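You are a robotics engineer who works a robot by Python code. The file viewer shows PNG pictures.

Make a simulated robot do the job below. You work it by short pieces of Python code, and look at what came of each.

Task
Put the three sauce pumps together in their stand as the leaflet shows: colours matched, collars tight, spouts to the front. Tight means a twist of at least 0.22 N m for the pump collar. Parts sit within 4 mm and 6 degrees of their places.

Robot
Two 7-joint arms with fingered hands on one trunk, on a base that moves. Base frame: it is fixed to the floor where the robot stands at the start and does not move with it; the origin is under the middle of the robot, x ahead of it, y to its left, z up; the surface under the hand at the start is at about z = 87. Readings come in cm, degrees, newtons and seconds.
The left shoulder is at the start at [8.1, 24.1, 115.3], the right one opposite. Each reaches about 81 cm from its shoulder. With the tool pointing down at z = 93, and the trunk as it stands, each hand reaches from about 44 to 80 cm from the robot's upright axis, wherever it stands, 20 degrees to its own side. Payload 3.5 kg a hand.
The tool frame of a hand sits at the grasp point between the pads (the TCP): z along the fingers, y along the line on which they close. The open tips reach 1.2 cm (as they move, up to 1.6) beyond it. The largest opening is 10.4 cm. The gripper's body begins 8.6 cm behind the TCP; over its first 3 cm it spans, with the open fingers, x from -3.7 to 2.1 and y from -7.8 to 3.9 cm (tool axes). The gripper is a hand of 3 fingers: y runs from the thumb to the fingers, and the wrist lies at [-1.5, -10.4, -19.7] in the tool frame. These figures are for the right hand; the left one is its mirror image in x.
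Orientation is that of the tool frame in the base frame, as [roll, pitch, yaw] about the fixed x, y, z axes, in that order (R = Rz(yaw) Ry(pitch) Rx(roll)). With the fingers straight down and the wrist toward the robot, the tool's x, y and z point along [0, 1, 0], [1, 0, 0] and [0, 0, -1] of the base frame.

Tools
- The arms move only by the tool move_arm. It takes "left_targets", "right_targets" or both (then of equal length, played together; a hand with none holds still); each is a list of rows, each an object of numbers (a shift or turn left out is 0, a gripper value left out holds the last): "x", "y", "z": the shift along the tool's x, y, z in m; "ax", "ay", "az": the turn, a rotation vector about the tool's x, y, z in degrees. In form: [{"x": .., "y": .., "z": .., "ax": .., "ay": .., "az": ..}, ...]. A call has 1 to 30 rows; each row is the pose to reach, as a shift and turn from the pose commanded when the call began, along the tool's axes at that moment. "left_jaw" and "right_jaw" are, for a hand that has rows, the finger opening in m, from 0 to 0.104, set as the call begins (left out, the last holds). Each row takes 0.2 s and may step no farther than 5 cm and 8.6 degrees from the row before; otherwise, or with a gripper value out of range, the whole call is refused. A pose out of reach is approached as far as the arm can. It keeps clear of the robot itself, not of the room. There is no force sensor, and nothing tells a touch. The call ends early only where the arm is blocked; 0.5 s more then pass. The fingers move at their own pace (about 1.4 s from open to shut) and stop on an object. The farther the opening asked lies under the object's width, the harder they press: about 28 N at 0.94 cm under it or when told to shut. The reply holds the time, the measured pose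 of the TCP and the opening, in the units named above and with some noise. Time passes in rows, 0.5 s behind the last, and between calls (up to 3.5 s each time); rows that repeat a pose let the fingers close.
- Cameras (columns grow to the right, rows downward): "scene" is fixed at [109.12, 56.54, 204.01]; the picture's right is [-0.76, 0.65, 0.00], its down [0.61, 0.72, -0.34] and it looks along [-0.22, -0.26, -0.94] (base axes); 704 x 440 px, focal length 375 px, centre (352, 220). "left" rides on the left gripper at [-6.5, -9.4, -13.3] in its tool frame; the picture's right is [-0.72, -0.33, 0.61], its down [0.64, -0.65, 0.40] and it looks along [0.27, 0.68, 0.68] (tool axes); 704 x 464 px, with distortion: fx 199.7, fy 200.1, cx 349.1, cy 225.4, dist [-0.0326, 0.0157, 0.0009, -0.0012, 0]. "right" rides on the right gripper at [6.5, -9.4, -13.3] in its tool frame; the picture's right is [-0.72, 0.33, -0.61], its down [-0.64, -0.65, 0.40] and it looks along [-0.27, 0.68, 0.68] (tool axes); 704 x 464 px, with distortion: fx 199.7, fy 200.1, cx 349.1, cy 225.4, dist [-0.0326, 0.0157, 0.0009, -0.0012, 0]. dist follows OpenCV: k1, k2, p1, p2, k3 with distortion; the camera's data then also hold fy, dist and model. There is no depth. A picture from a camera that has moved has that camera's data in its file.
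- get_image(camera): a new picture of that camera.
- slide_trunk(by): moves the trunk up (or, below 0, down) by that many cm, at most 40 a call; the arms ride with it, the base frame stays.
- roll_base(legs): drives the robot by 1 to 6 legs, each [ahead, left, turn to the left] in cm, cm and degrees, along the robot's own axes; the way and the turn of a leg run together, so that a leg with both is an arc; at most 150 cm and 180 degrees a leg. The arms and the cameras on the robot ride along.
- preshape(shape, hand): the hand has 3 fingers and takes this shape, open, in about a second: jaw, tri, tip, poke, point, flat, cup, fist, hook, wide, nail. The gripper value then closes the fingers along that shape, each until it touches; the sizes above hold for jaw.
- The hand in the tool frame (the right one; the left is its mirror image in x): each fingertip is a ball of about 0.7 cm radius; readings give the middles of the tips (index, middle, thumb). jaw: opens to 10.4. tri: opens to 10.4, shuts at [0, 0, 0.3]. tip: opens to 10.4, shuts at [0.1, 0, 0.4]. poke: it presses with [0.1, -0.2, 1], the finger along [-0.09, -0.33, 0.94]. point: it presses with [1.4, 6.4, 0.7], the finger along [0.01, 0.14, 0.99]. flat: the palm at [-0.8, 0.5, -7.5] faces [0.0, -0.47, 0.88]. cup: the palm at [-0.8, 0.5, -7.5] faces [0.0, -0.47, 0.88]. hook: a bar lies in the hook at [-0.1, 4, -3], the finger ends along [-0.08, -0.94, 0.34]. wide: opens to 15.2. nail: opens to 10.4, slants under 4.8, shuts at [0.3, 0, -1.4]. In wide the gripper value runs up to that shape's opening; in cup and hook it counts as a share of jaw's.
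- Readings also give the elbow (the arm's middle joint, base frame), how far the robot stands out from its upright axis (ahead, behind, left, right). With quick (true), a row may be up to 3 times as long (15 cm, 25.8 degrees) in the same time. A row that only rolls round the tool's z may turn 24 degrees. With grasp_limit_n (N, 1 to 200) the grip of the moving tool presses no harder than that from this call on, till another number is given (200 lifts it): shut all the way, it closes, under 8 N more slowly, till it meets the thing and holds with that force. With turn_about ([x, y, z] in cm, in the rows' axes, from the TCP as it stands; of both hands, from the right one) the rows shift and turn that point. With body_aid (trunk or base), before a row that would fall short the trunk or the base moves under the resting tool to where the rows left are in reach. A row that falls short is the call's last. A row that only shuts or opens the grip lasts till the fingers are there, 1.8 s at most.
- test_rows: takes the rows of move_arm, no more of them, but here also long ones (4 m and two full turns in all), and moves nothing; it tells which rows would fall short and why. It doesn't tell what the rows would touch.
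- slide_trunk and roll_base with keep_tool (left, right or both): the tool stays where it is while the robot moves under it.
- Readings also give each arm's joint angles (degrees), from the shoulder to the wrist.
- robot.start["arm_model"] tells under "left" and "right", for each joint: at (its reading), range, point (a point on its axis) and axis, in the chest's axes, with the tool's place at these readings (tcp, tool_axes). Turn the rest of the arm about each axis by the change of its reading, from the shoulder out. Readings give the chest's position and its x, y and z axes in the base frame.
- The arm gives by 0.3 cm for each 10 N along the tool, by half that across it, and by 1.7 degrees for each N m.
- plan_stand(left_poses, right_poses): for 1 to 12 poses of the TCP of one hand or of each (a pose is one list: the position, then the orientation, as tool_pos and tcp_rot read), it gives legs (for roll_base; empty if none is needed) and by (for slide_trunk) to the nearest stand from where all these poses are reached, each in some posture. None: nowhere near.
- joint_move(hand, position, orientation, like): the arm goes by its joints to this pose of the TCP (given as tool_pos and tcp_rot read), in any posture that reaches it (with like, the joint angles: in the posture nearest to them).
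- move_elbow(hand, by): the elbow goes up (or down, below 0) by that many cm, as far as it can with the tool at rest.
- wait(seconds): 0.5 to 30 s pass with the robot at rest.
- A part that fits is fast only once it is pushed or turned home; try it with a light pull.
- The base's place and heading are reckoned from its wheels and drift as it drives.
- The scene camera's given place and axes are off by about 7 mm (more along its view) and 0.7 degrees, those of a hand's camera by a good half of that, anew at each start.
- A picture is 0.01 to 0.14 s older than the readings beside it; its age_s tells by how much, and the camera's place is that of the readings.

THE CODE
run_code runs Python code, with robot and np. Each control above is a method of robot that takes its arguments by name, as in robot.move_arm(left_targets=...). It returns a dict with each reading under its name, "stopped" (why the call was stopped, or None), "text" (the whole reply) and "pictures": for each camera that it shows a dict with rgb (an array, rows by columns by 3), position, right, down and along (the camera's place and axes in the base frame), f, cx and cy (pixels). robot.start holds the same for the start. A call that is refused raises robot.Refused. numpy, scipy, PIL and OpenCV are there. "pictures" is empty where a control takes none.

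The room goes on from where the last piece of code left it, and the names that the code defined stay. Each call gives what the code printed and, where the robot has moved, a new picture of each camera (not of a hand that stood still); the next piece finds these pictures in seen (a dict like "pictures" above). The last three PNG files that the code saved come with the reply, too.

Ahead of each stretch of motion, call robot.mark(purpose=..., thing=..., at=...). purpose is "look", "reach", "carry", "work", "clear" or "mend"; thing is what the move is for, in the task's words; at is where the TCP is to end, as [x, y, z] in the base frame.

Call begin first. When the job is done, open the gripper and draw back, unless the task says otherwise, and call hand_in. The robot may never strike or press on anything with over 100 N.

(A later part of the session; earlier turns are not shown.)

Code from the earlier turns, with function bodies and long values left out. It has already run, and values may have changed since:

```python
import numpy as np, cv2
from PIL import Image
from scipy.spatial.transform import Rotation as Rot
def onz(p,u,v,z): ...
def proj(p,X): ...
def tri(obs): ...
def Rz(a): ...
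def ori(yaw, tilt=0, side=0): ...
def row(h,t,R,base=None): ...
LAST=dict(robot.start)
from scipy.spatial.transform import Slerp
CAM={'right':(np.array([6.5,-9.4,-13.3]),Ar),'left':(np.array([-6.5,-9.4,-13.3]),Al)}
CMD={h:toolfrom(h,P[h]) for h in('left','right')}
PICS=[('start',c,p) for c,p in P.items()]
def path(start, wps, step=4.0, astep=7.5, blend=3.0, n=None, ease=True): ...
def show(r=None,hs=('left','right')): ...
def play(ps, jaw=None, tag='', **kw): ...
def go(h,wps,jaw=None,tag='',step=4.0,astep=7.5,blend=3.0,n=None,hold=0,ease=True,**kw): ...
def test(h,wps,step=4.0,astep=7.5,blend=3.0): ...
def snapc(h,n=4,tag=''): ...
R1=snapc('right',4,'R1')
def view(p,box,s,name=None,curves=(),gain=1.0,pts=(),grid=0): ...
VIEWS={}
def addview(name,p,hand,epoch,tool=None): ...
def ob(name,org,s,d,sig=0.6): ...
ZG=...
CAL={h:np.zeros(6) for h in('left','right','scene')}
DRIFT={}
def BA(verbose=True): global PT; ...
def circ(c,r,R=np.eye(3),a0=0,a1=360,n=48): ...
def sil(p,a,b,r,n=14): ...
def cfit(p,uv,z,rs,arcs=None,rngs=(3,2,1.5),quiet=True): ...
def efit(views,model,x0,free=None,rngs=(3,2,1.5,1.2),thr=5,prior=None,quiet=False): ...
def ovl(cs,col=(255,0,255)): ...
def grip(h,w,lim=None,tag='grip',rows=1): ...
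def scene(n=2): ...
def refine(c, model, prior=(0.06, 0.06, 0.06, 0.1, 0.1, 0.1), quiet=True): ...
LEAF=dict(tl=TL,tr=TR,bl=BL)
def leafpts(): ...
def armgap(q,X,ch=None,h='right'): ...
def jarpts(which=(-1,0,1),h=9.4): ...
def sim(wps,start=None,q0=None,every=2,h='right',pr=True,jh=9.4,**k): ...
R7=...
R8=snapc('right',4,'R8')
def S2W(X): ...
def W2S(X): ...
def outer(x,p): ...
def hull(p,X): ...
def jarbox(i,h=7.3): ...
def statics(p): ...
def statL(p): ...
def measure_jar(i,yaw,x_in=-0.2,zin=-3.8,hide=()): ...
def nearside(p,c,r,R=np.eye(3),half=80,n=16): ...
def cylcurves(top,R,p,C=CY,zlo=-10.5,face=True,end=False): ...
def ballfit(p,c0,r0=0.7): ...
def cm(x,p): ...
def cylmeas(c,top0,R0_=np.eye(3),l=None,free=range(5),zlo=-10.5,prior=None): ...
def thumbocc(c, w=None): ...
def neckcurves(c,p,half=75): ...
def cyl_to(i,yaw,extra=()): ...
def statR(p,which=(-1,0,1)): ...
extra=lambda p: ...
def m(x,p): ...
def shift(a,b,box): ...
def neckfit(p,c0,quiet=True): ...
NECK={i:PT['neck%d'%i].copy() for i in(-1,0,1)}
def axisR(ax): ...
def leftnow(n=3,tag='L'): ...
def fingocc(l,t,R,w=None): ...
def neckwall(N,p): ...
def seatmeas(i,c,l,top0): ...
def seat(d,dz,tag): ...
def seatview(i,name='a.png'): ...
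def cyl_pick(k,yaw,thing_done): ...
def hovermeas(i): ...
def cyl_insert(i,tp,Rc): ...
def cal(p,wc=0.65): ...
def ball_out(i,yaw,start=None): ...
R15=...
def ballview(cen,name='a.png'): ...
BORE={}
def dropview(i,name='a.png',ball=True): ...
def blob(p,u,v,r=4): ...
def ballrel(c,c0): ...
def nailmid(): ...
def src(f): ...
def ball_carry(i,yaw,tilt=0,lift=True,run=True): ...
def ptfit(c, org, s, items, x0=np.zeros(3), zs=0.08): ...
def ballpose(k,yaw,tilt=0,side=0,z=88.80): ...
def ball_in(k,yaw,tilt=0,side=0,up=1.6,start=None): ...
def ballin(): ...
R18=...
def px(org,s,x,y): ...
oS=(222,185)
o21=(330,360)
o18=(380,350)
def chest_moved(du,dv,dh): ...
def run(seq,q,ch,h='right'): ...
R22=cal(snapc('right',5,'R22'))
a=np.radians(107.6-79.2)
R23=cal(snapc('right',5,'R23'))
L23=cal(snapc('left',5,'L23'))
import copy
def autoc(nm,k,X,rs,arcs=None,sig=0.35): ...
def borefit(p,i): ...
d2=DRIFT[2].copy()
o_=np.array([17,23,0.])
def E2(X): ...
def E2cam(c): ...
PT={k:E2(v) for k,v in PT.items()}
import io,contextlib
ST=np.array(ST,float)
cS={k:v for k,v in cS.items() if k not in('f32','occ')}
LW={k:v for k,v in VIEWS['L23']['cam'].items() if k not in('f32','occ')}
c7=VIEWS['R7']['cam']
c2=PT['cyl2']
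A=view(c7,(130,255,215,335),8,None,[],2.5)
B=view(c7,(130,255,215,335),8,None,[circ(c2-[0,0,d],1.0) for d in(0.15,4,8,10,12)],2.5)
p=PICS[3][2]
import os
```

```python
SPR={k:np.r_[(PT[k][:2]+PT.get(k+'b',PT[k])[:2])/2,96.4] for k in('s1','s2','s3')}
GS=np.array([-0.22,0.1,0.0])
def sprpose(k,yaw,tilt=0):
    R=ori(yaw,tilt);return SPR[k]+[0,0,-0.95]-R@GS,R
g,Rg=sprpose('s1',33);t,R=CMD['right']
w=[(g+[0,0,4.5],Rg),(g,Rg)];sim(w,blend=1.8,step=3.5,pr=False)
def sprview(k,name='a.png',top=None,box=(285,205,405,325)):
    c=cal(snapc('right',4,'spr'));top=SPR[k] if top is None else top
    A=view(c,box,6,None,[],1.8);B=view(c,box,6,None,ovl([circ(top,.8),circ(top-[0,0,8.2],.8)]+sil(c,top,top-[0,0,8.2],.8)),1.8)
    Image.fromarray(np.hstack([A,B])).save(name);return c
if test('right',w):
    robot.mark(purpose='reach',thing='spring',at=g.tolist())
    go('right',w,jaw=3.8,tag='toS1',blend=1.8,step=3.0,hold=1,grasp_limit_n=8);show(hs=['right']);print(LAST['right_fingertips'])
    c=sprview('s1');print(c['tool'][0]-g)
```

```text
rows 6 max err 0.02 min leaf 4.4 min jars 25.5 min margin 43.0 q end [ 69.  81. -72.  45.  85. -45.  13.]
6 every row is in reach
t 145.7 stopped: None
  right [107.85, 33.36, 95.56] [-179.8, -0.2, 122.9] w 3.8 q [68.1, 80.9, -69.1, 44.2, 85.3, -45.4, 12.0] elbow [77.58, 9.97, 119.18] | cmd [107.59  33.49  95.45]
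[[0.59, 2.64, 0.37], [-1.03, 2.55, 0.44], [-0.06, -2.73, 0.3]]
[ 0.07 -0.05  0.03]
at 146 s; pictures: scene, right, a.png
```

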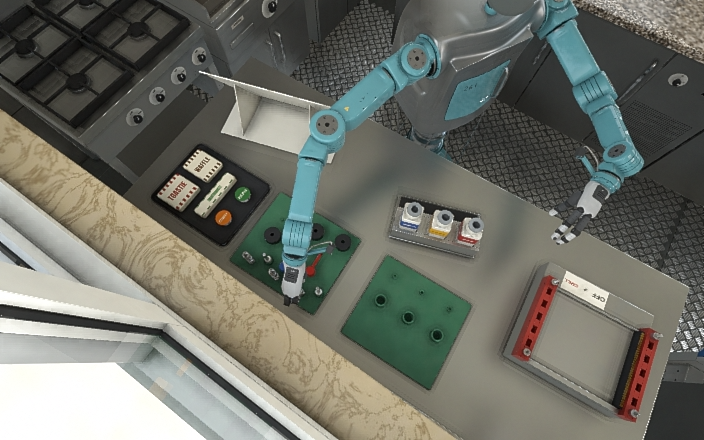

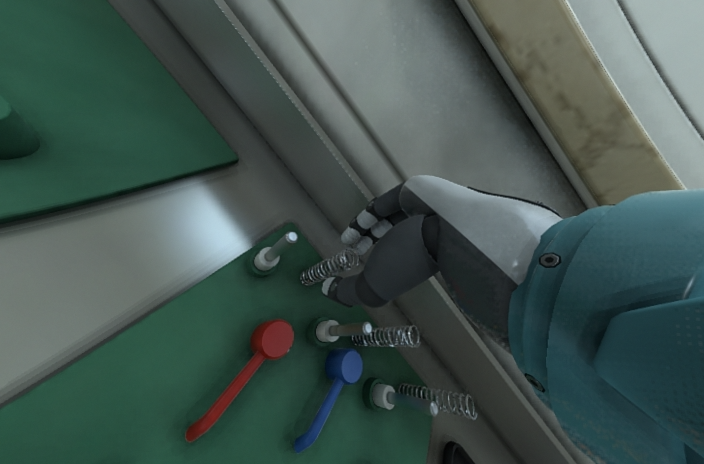

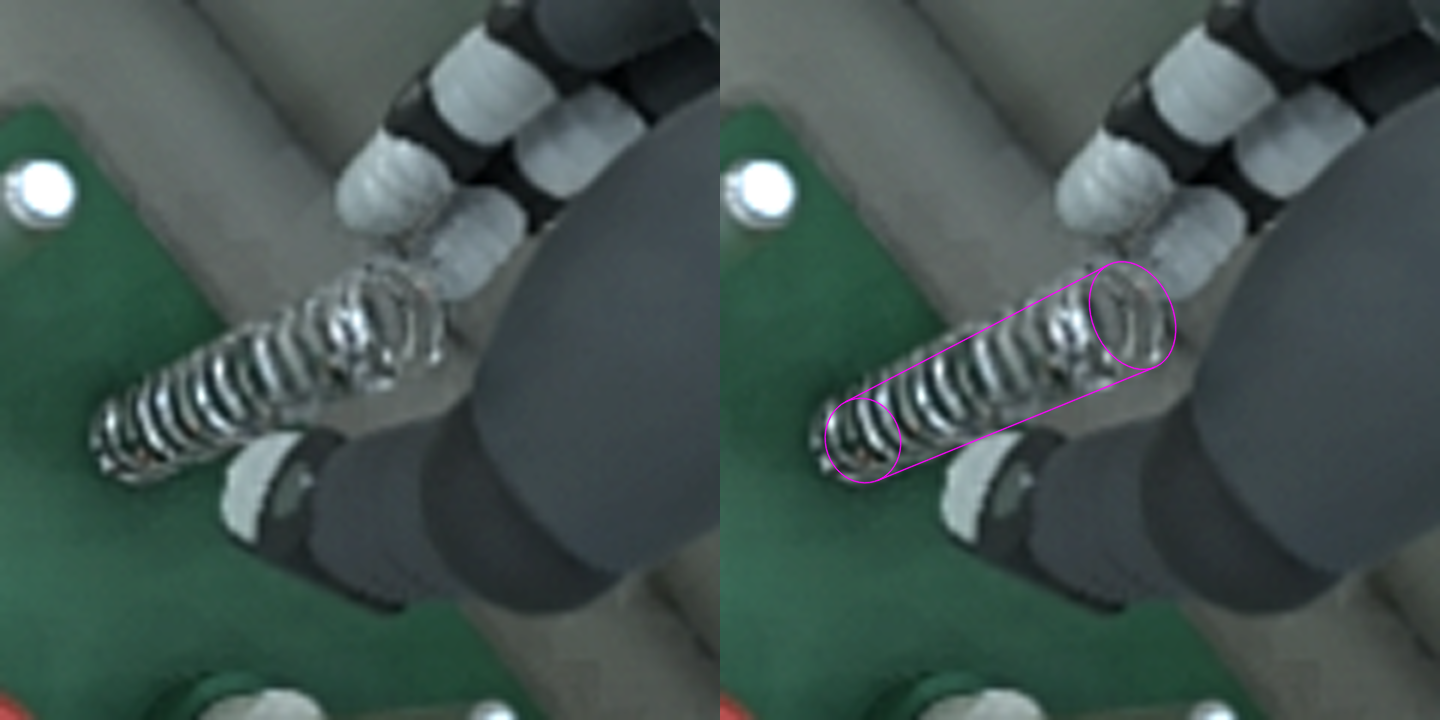

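```python
R24=c
addview('R24',R24,'right',2,R24['tool'])
view(R24,(235,215,495,435),6,'a.png',[circ(PT[k],.42) for k in('p1','p2','p3')]+[circ(PT[k],1.34) for k in('red','blue')]+ovl([circ(SPR[k]-[0,0,d],.8) for k in SPR for d in(0,8.2)]),1.8,grid=10);
```

```text
at 146 s; pictures: a.png
```

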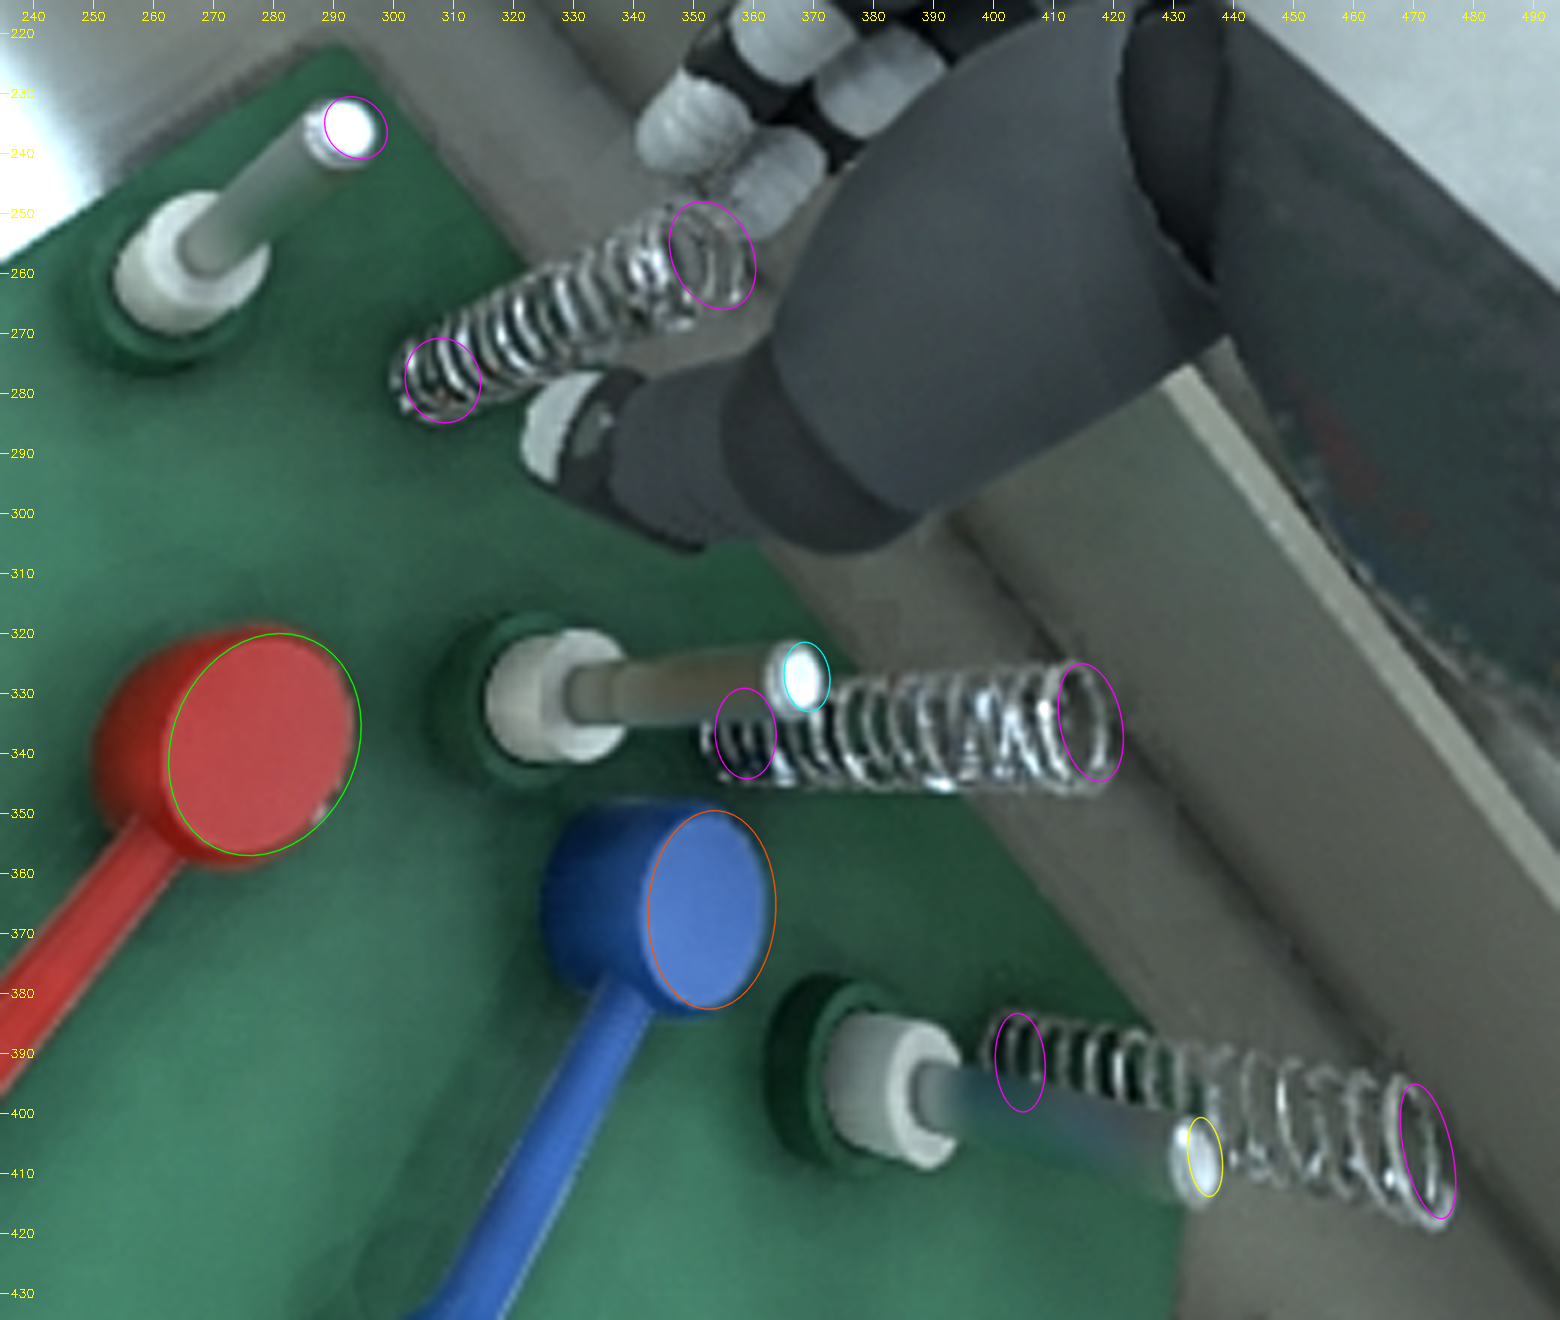

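```python
ob('R24',(235,215),6,dict(p1=(349,129),p2=(801,678),p3=(1202,1162)),0.4)
ob('R24',(235,215),6,dict(s1=(699,255),s1b=(428,380),s2=(1081,727),s2b=(737,738),s3=(1421,1156),s3b=(1014,1060)),0.7)
autoc('R24','red',PT['red'],[1.34]);autoc('R24','blue',PT['blue'],[1.34]);ZG['sprb'].append('s3b');PT['s3b']=PT['s3']-[0,0,8.2]
with contextlib.redirect_stdout(io.StringIO()): BA(False)
for k in('p1','p2','p3','s1','s1b','s2','s2b','s3','s3b','red','blue'): print(k,PT[k].round(2))
c=VIEWS['R24']['cam'];Rt=R24['tool'][1];tt=c['position']-Rt@(CAM['right'][0]+CAL['right'][:3]);print('tool',tt,'spring in tool',Rt.T@(np.r_[(PT['s1'][:2]+PT['s1b'][:2])/2,96.3]-tt))
grip('right',0,6);print(LAST['right_grip_width'],LAST['right_fingertips'])
c=sprview('s1')
```

```text
R24 red [101.65  30.03  90.63] [1.31]
R24 blue [106.95  23.91  90.64] [1.3]
p1 [103.58  36.73  95.82]
p2 [106.57  27.76  95.82]
p3 [109.6   18.76  95.83]
s1 [107.62  33.38  96.39]
s1b [107.56  33.42  88.35]
s2 [110.73  24.48  96.39]
s2b [110.66  24.51  88.34]
s3 [113.74  15.48  96.39]
s3b [113.67  15.68  88.34]
red [101.71  30.    90.61]
blue [107.04  23.85  90.62]
tool [107.7   33.43  95.51] spring in tool [ 0.04 -0.11 -0.79]
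0.99 [[0.56, 1.36, 0.41], [-1.13, 0.99, 0.39], [-0.01, -1.51, 0.34]]
at 147 s; pictures: scene, right, a.png
```

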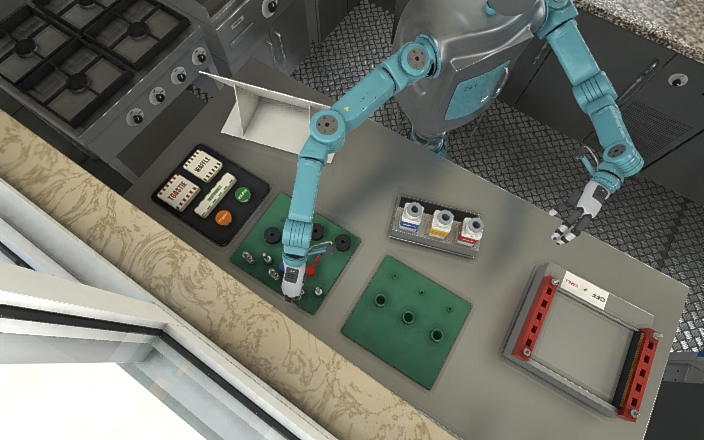

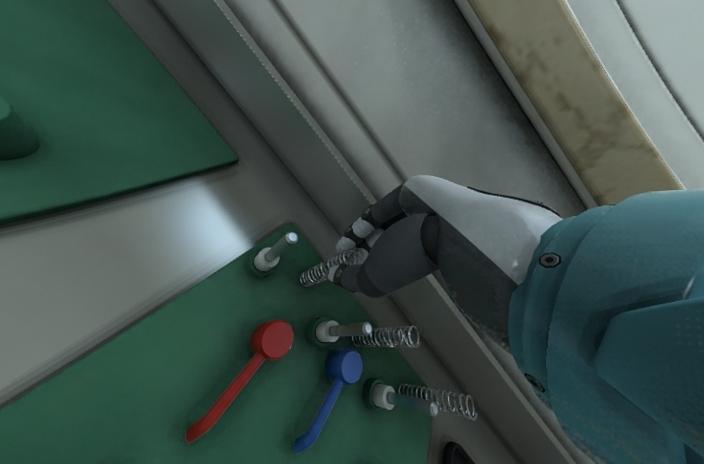

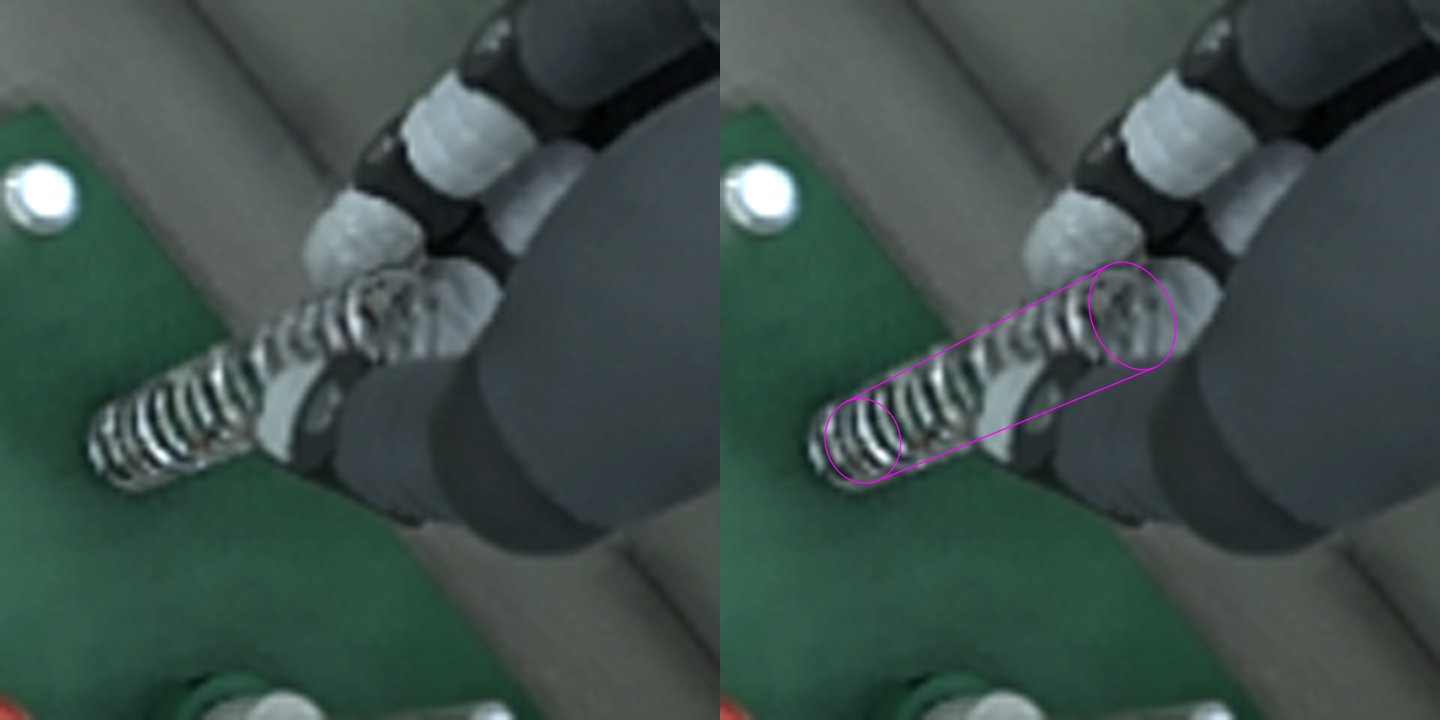

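```python
SPR={k:np.r_[(PT[k][:2]+PT[k+'b'][:2])/2,96.4] for k in('s1','s2','s3')}
def carry_to(e,Rp,thing,lift,at=None,side=9,over=2.5,frac=0.8,run=True,pre=(),step=4.0,**k):
    g,Rg=CMD['right'];d=(g-e)*[1,1,0];d/=np.linalg.norm(d)
    w=[(g+[0,0,lift],Rg),(e+d*side+[0,0,over],Slerp([0,1],Rot.from_matrix([Rg,Rp]))(frac).as_matrix()),(e+[0,0,over*.6],Rp),(e,Rp)]
    s=(g+[0,0,pre[-1]],Rg) if len(pre) else (g,Rg)
    ps=[(g+[0,0,a],Rg) for a in pre]+path(s,w,blend=2.5,step=step);ps.append(ps[-1]);sim(w,blend=2.5,pr=False,jh=10.1)
    r=robot.test_rows(right_targets=[row('right',*p) for p in ps]);print(len(ps),r['text'].split('\n')[0])
    if r['text'].startswith('every') and run:
        robot.mark(purpose='carry',thing=thing,at=[float(a) for a in (e if at is None else at)]);play({'right':ps},tag='carry '+thing,**k);show(hs=['right']);print(LAST['right_fingertips']);return True
def hovview(i,axis,r,name='a.png',rbox=(255,225,385,325),lbox=(-45,-95,45,20),n=4):
    c=cal(snapc('right',n,'hov'));l=leftnow(n);t,R=c['tool'];B0=BORE[i];u=proj(l,B0)[0];a,b=[t+R@np.array(x) for x in axis]
    ov=lambda p:ovl([circ(B0,2.13),circ(B0-[0,0,.15],1.0)],(0,255,255))+ovl([circ(a,r),circ(b,r)]+sil(p,a,b,r))
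    box=(int(u[0]+lbox[0]),int(u[1]+lbox[1]),int(u[0]+lbox[2]),int(u[1]+lbox[3]))
    A=view(c,rbox,6,None,[],1.7,grid=10);B=view(c,rbox,6,None,ov(c),1.7);C=view(l,box,7,None,[],1.4,grid=10);D=view(l,box,7,None,ov(l),1.4)
    top=np.hstack([A,B]);bot=np.hstack([C,D]);W=max(top.shape[1],bot.shape[1]);pad=lambda x:np.pad(x,((0,0),(0,W-x.shape[1]),(0,0)))
    Image.fromarray(np.vstack([pad(top),pad(bot)])).save(name);print('left box',box,'rows from',top.shape[0]);return c,l
SA=[(-0.02,-0.08,-0.85),(-0.02,-0.08,7.25)]
Rp=ori(88);e=BORE[1]+[0,0,1.4]-Rp@SA[1]
if carry_to(e,Rp,'spring',11.5,at=BORE[1]+[0,0,1.6],pre=(0.8,)): c,l=hovview(1,SA,.82)
```

```text
rows 18 max err 0.01 min leaf 4.3 min jars 16.5 min margin 27.0 q end [ 90.  59. -61. 112.  70. -86.  41.]
20 every row is in reach
t 151.7 stopped: None
  right [57.92, 52.69, 112.78] [179.8, 0.0, 178.1] w 1.04 q [89.8, 58.8, -60.8, 112.8, 70.4, -85.4, 41.3] elbow [74.85, 21.76, 121.4] | cmd [ 58.13  52.75 112.67]
[[0.64, 1.21, 0.36], [-1.12, 0.9, 0.42], [0.08, -1.4, 0.26]]
  left drift [ 0.01 -0.03 -0.    0.02  0.    0.01] 8
left box (466, 147, 556, 262) rows from 600
at 152 s; pictures: scene, right, a.png
```

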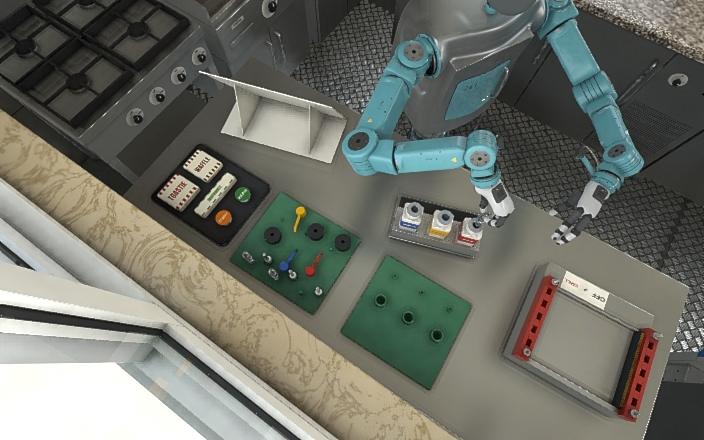

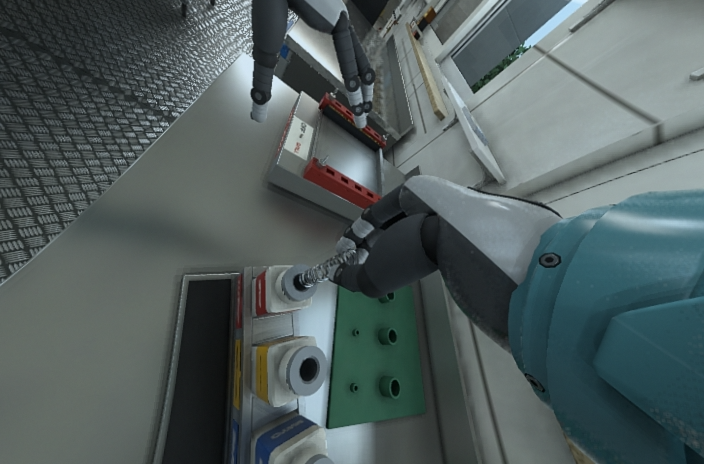

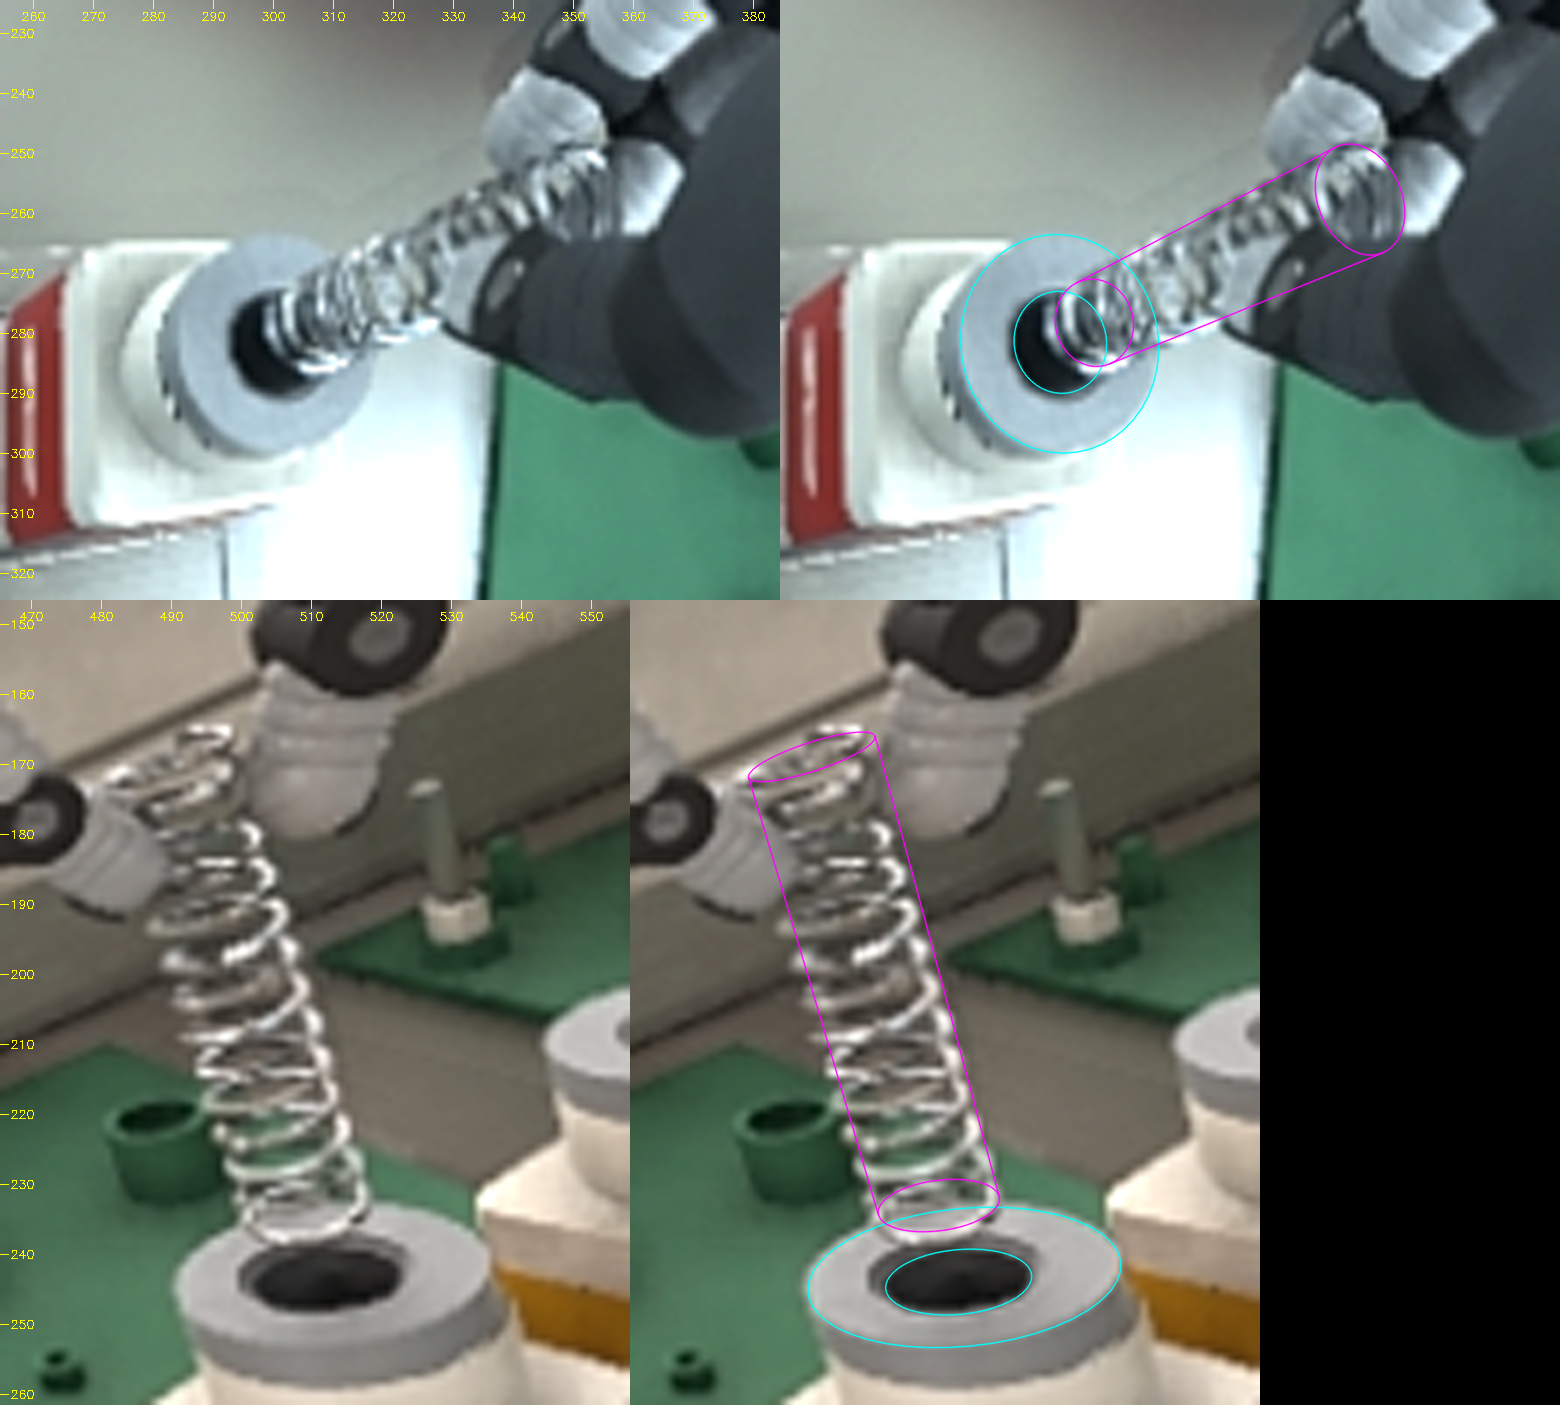

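```python
def borecam(c,i,others=True):
    # shift the right camera so that the bores it sees lie at their mapped places
    def m(x,p):
        cs=[]
        for j in ((-1,0,1) if others else (i,)):
            B=BORE[j]+x;u=proj(p,B)[0]
            if not(20<u[0]<440 and 20<u[1]<440): continue
            if j==i: 
                a=np.degrees(np.arctan2(*(p['position']-B)[1::-1]));cs+=[circ(B-[0,0,.15],1.0,a0=a-75,a1=a+75,n=24),circ(B,2.13,a0=a+70,a1=a+115,n=10),circ(B,2.13,a0=a-115,a1=a-70,n=10)]
            elif j in FREE: cs+=[circ(B-[0,0,.15],1.0)]
        return cs
    x=efit([c],m,np.zeros(3),rngs=(2,1.5,1.2),prior=(.3,.3,.1));q=dict(c);q['position']=c['position']-x;q['tool']=(c['tool'][0]-x,c['tool'][1]);return q
FREE={-1,0,1}
cc=borecam(c,1)
Xb,e_=tri([(cc,*px((255,225),6,305,331)),(l,*px((466,147),7,304,613))]);Xt,e2=tri([(cc,*px((255,225),6,574,199)),(l,*px((466,147),7,167,162))])
print(Xb-BORE[1],e_,Xt-BORE[1],e2,'in tool',cc['tool'][1].T@(Xb-cc['tool'][0]),cc['tool'][1].T@(Xt-cc['tool'][0]))
A=view(cc,(270,235,370,310),8,None,ovl([circ(BORE[1],2.13),circ(BORE[1]-[0,0,.15],1.0)],(0,255,255))+ovl([circ(Xb,.8),circ(Xt,.8)]),1.5)
B=view(l,(470,160,545,260),6,None,ovl([circ(BORE[1],2.13),circ(BORE[1]-[0,0,.15],1.0)],(0,255,255))+ovl([circ(Xb,.8),circ(Xt,.8)]),1.3)
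Image.fromarray(np.hstack([A,B])).save('a.png')
```

```text
fit [-0.02, 0.0, -0.18] n 92 mad 0.09 sd [0.03, 0.01, 0.06]
[ 0.03 -0.02  1.18] [0.06, 0.06] [-0.01  0.11  9.48] [0.03, 0.03] in tool [-0.11 -0.08  7.69] [-0.07  0.06 -0.61]
at 152 s; pictures: a.png
```

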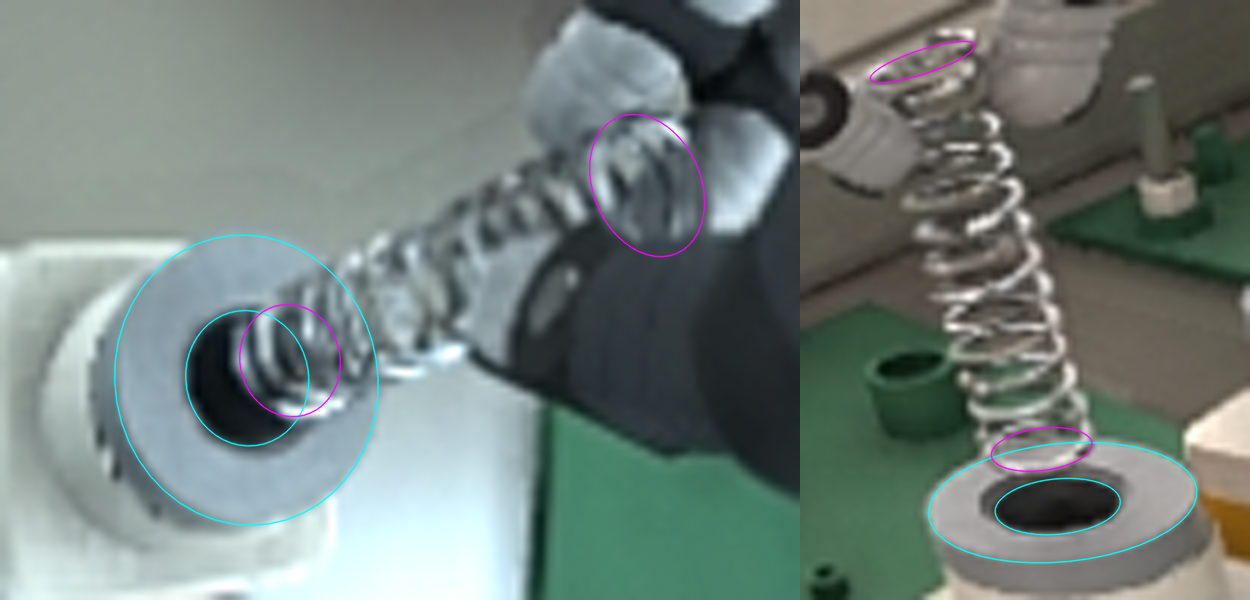

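```python
def lower(dz,dxy=(0,0),steps=(.1,.22,.4,.62,.85,1),tag='lower',R2=None,**k):
    t,R=CMD['right'];R2=R if R2 is None else R2
    ps=[(t+[dxy[0]*min(1,(j+1)/1.5),dxy[1]*min(1,(j+1)/1.5),-dz*s],Slerp([0,1],Rot.from_matrix([R,R2]))(min(1,(j+1)/1.5)).as_matrix()) for j,s in enumerate(steps)]
    return play({'right':ps},tag=tag,**k)
lower(7.1,(0,-0.03));show(hs=['right']);print(LAST['right_fingertips'])
c,l=hovview(1,SA,.82,rbox=(285,215,395,305),lbox=(-45,-50,45,20))
```

```text
t 153.4 stopped: None
  right [58.11, 52.49, 105.8] [179.8, 0.0, 178.1] w 1.04 q [82.9, 62.2, -66.1, 116.4, 63.8, -76.1, 44.2] elbow [75.35, 19.9, 118.83] | cmd [ 58.13  52.72 105.57]
[[0.64, 1.21, 0.36], [-1.12, 0.9, 0.42], [0.08, -1.4, 0.26]]
  left drift [ 0.03 -0.03  0.01  0.07  0.04 -0.  ] 8
left box (467, 192, 557, 262) rows from 540
at 153 s; pictures: scene, right, a.png
```

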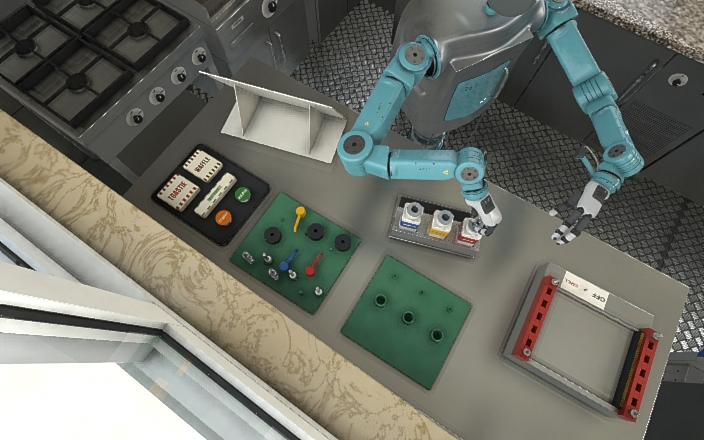

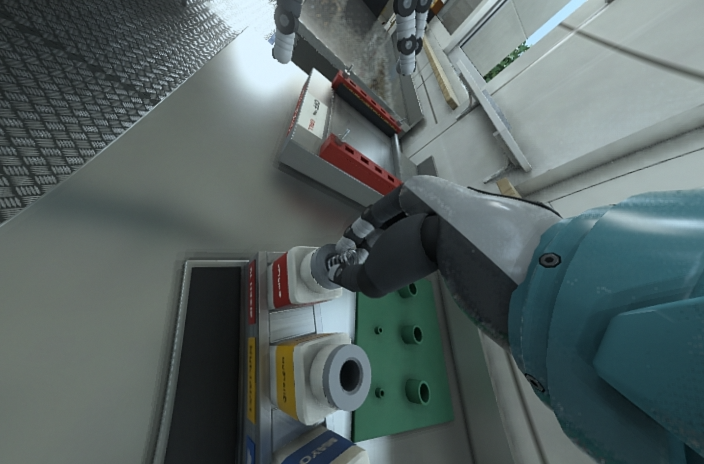

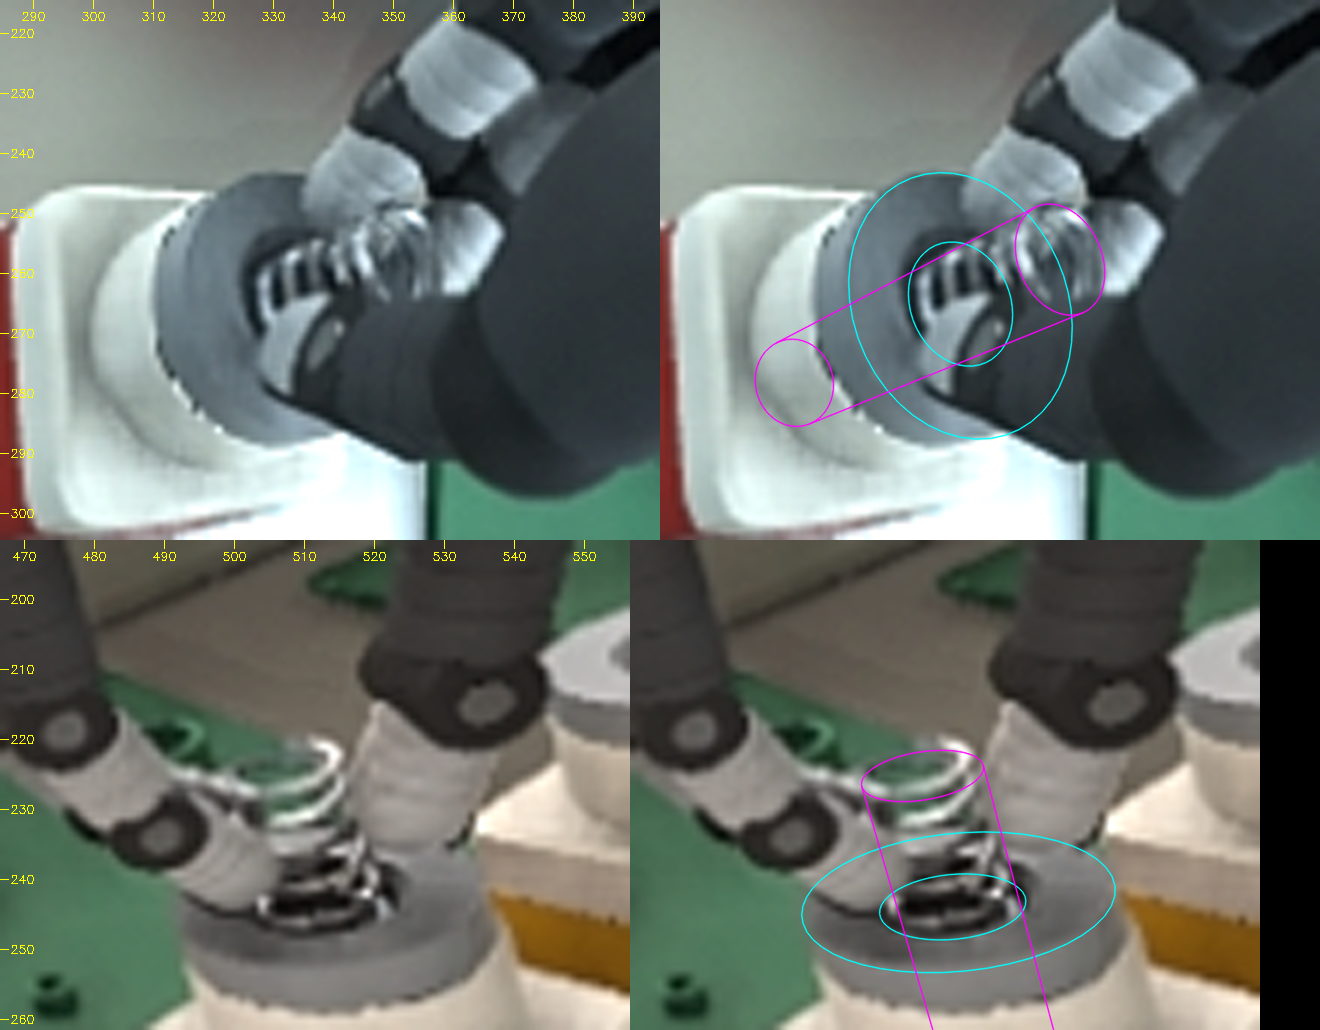

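```python
def letgo(w,thing):
    t,R=CMD['right'];robot.mark(purpose='clear',thing=thing,at=[float(a) for a in t]);return play({'right':[(t,R)]},{'right':w},'release')
letgo(3.8,'spring')
c,l=hovview(1,SA,.01,rbox=(285,215,395,305),lbox=(-45,-50,45,20))
def reach_from_stand(g,Rg,up=3.5,hov=4.5,away=9,frac=.25):
    t,R=CMD['right'];d=(g-t)*[1,1,0];d/=np.linalg.norm(d)
    return [(t+[0,0,up],R),(t+d*away+[0,0,up],Slerp([0,1],Rot.from_matrix([R,Rg]))(frac).as_matrix()),(g-d*5+[0,0,hov+2.5],Rg),(g+[0,0,hov],Rg),(g,Rg)]
GS=np.array([-0.05,-0.05,0.0])
g,Rg=sprpose('s2',24);w=reach_from_stand(g,Rg);sim(w,blend=2.2,jh=10.1);test('right',w)
```

```text
left drift [ 0.01 -0.02 -0.    0.01  0.   -0.01] 7
left box (466, 192, 556, 262) rows from 540
   [ 58.1  52.7 107.5] [ 85.  61. -65. 115.  66. -78.  43.] 0.0 [ 78.  -3. 120.] leaf 10.3 jars 15.1
   [ 63.4  49.9 109.1] [ 86.  69. -63. 118.  67. -82.  48.] 0.0 [ 78.  -7. 121.] leaf 8.2 jars 17.7
   [ 70.2  46.3 108.4] [ 84.  80. -63. 119.  67. -79.  50.] 0.0 [ 77. -13. 121.] leaf 5.5 jars 17.7
   [ 76.8  42.7 107.3] [ 81.  90. -64. 116.  68. -74.  48.] 0.0 [ 76. -18. 122.] leaf 4.2 jars 16.7
   [ 83.4  39.2 106.2] [ 79.  97. -66. 111.  68. -68.  46.] 0.0 [ 74. -21. 123.] leaf 4.5 jars 17.4
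   [ 90.1  35.6 105.1] [ 78. 101. -69. 102.  70. -63.  43.] 0.0 [ 73. -23. 124.] leaf 4.8 jars 19.6
   [ 96.7  32.1 104. ] [ 77. 102. -71.  91.  72. -59.  40.] 0.0 [ 73. -23. 124.] leaf 4.9 jars 23.4
   [103.4  28.5 102.9] [ 76. 100. -73.  75.  74. -56.  34.] 0.0 [ 73. -22. 123.] leaf 4.8 jars 28.2
   [109.7  25.1 100.4] [ 76.  93. -76.  53.  83. -50.  20.] 0.02 [ 75. -19. 122.] leaf 4.3 jars 31.3
   [110.7  24.6  95.4] [ 71.  89. -82.  45.  94. -41.  14.] 0.0 [ 76. -18. 121.] leaf 4.2 jars 29.9
rows 19 max err 0.02 min leaf 4.2 min jars 15.1 min margin 25.0 q end [ 71.  89. -82.  45.  94. -41.  14.]
19 every row is in reach
at 155 s; pictures: scene, right, a.png
```

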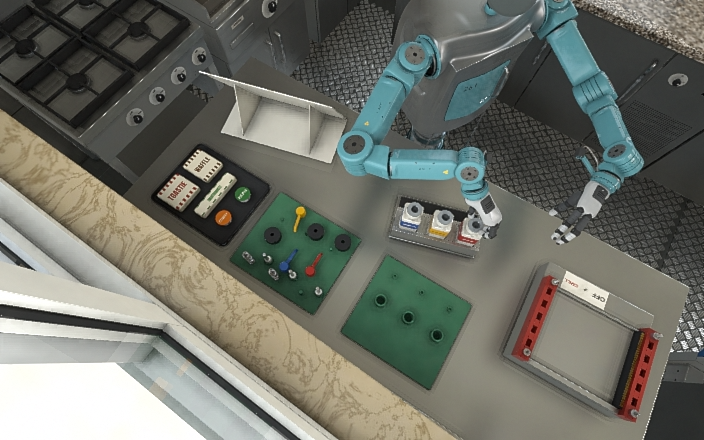

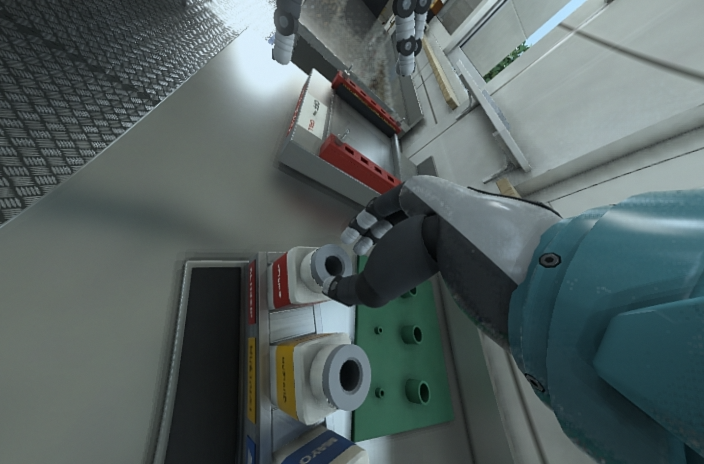

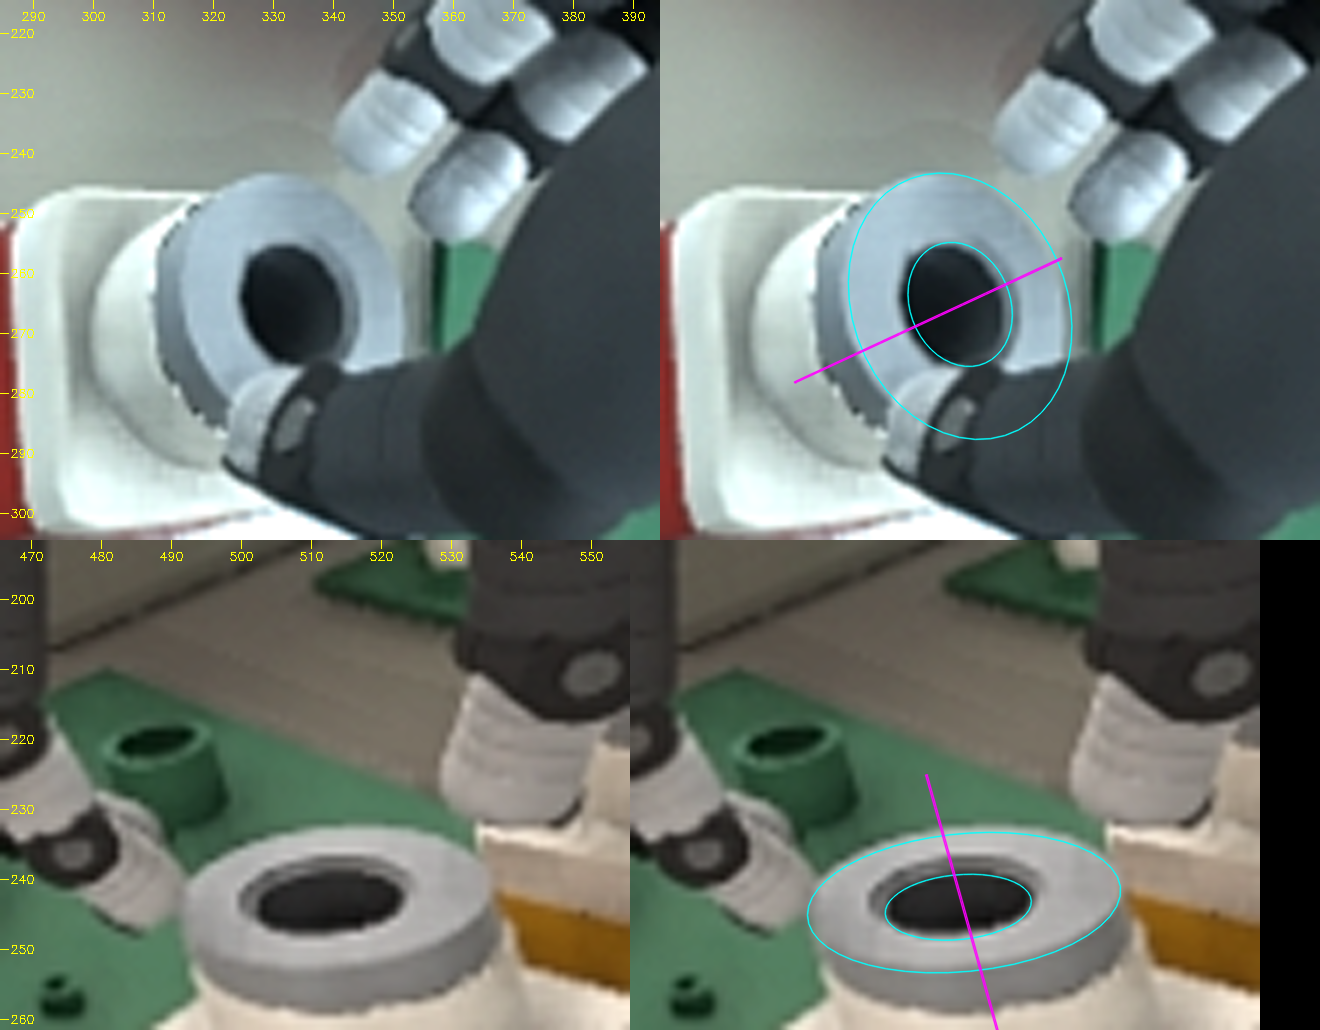

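```python
robot.mark(purpose='reach',thing='spring',at=g.tolist())
go('right',w,tag='toS2',blend=2.2,hold=1);show(hs=['right']);print('leaf',armgap(np.array(LAST['right_joint angles']),leafpts()))
c=sprview('s2');print(c['tool'][0]-g)
```

```text
t 158.9 stopped: None
  right [110.72, 24.41, 95.51] [-180.0, 0.0, 114.1] w 3.66 q [65.6, 89.3, -76.4, 44.5, 94.2, -41.2, 13.4] elbow [77.79, 6.45, 120.52] | cmd [110.72  24.56  95.45]
leaf 4.06226741719364
[-0.02 -0.06 -0.01]
at 159 s; pictures: scene, right, a.png
```

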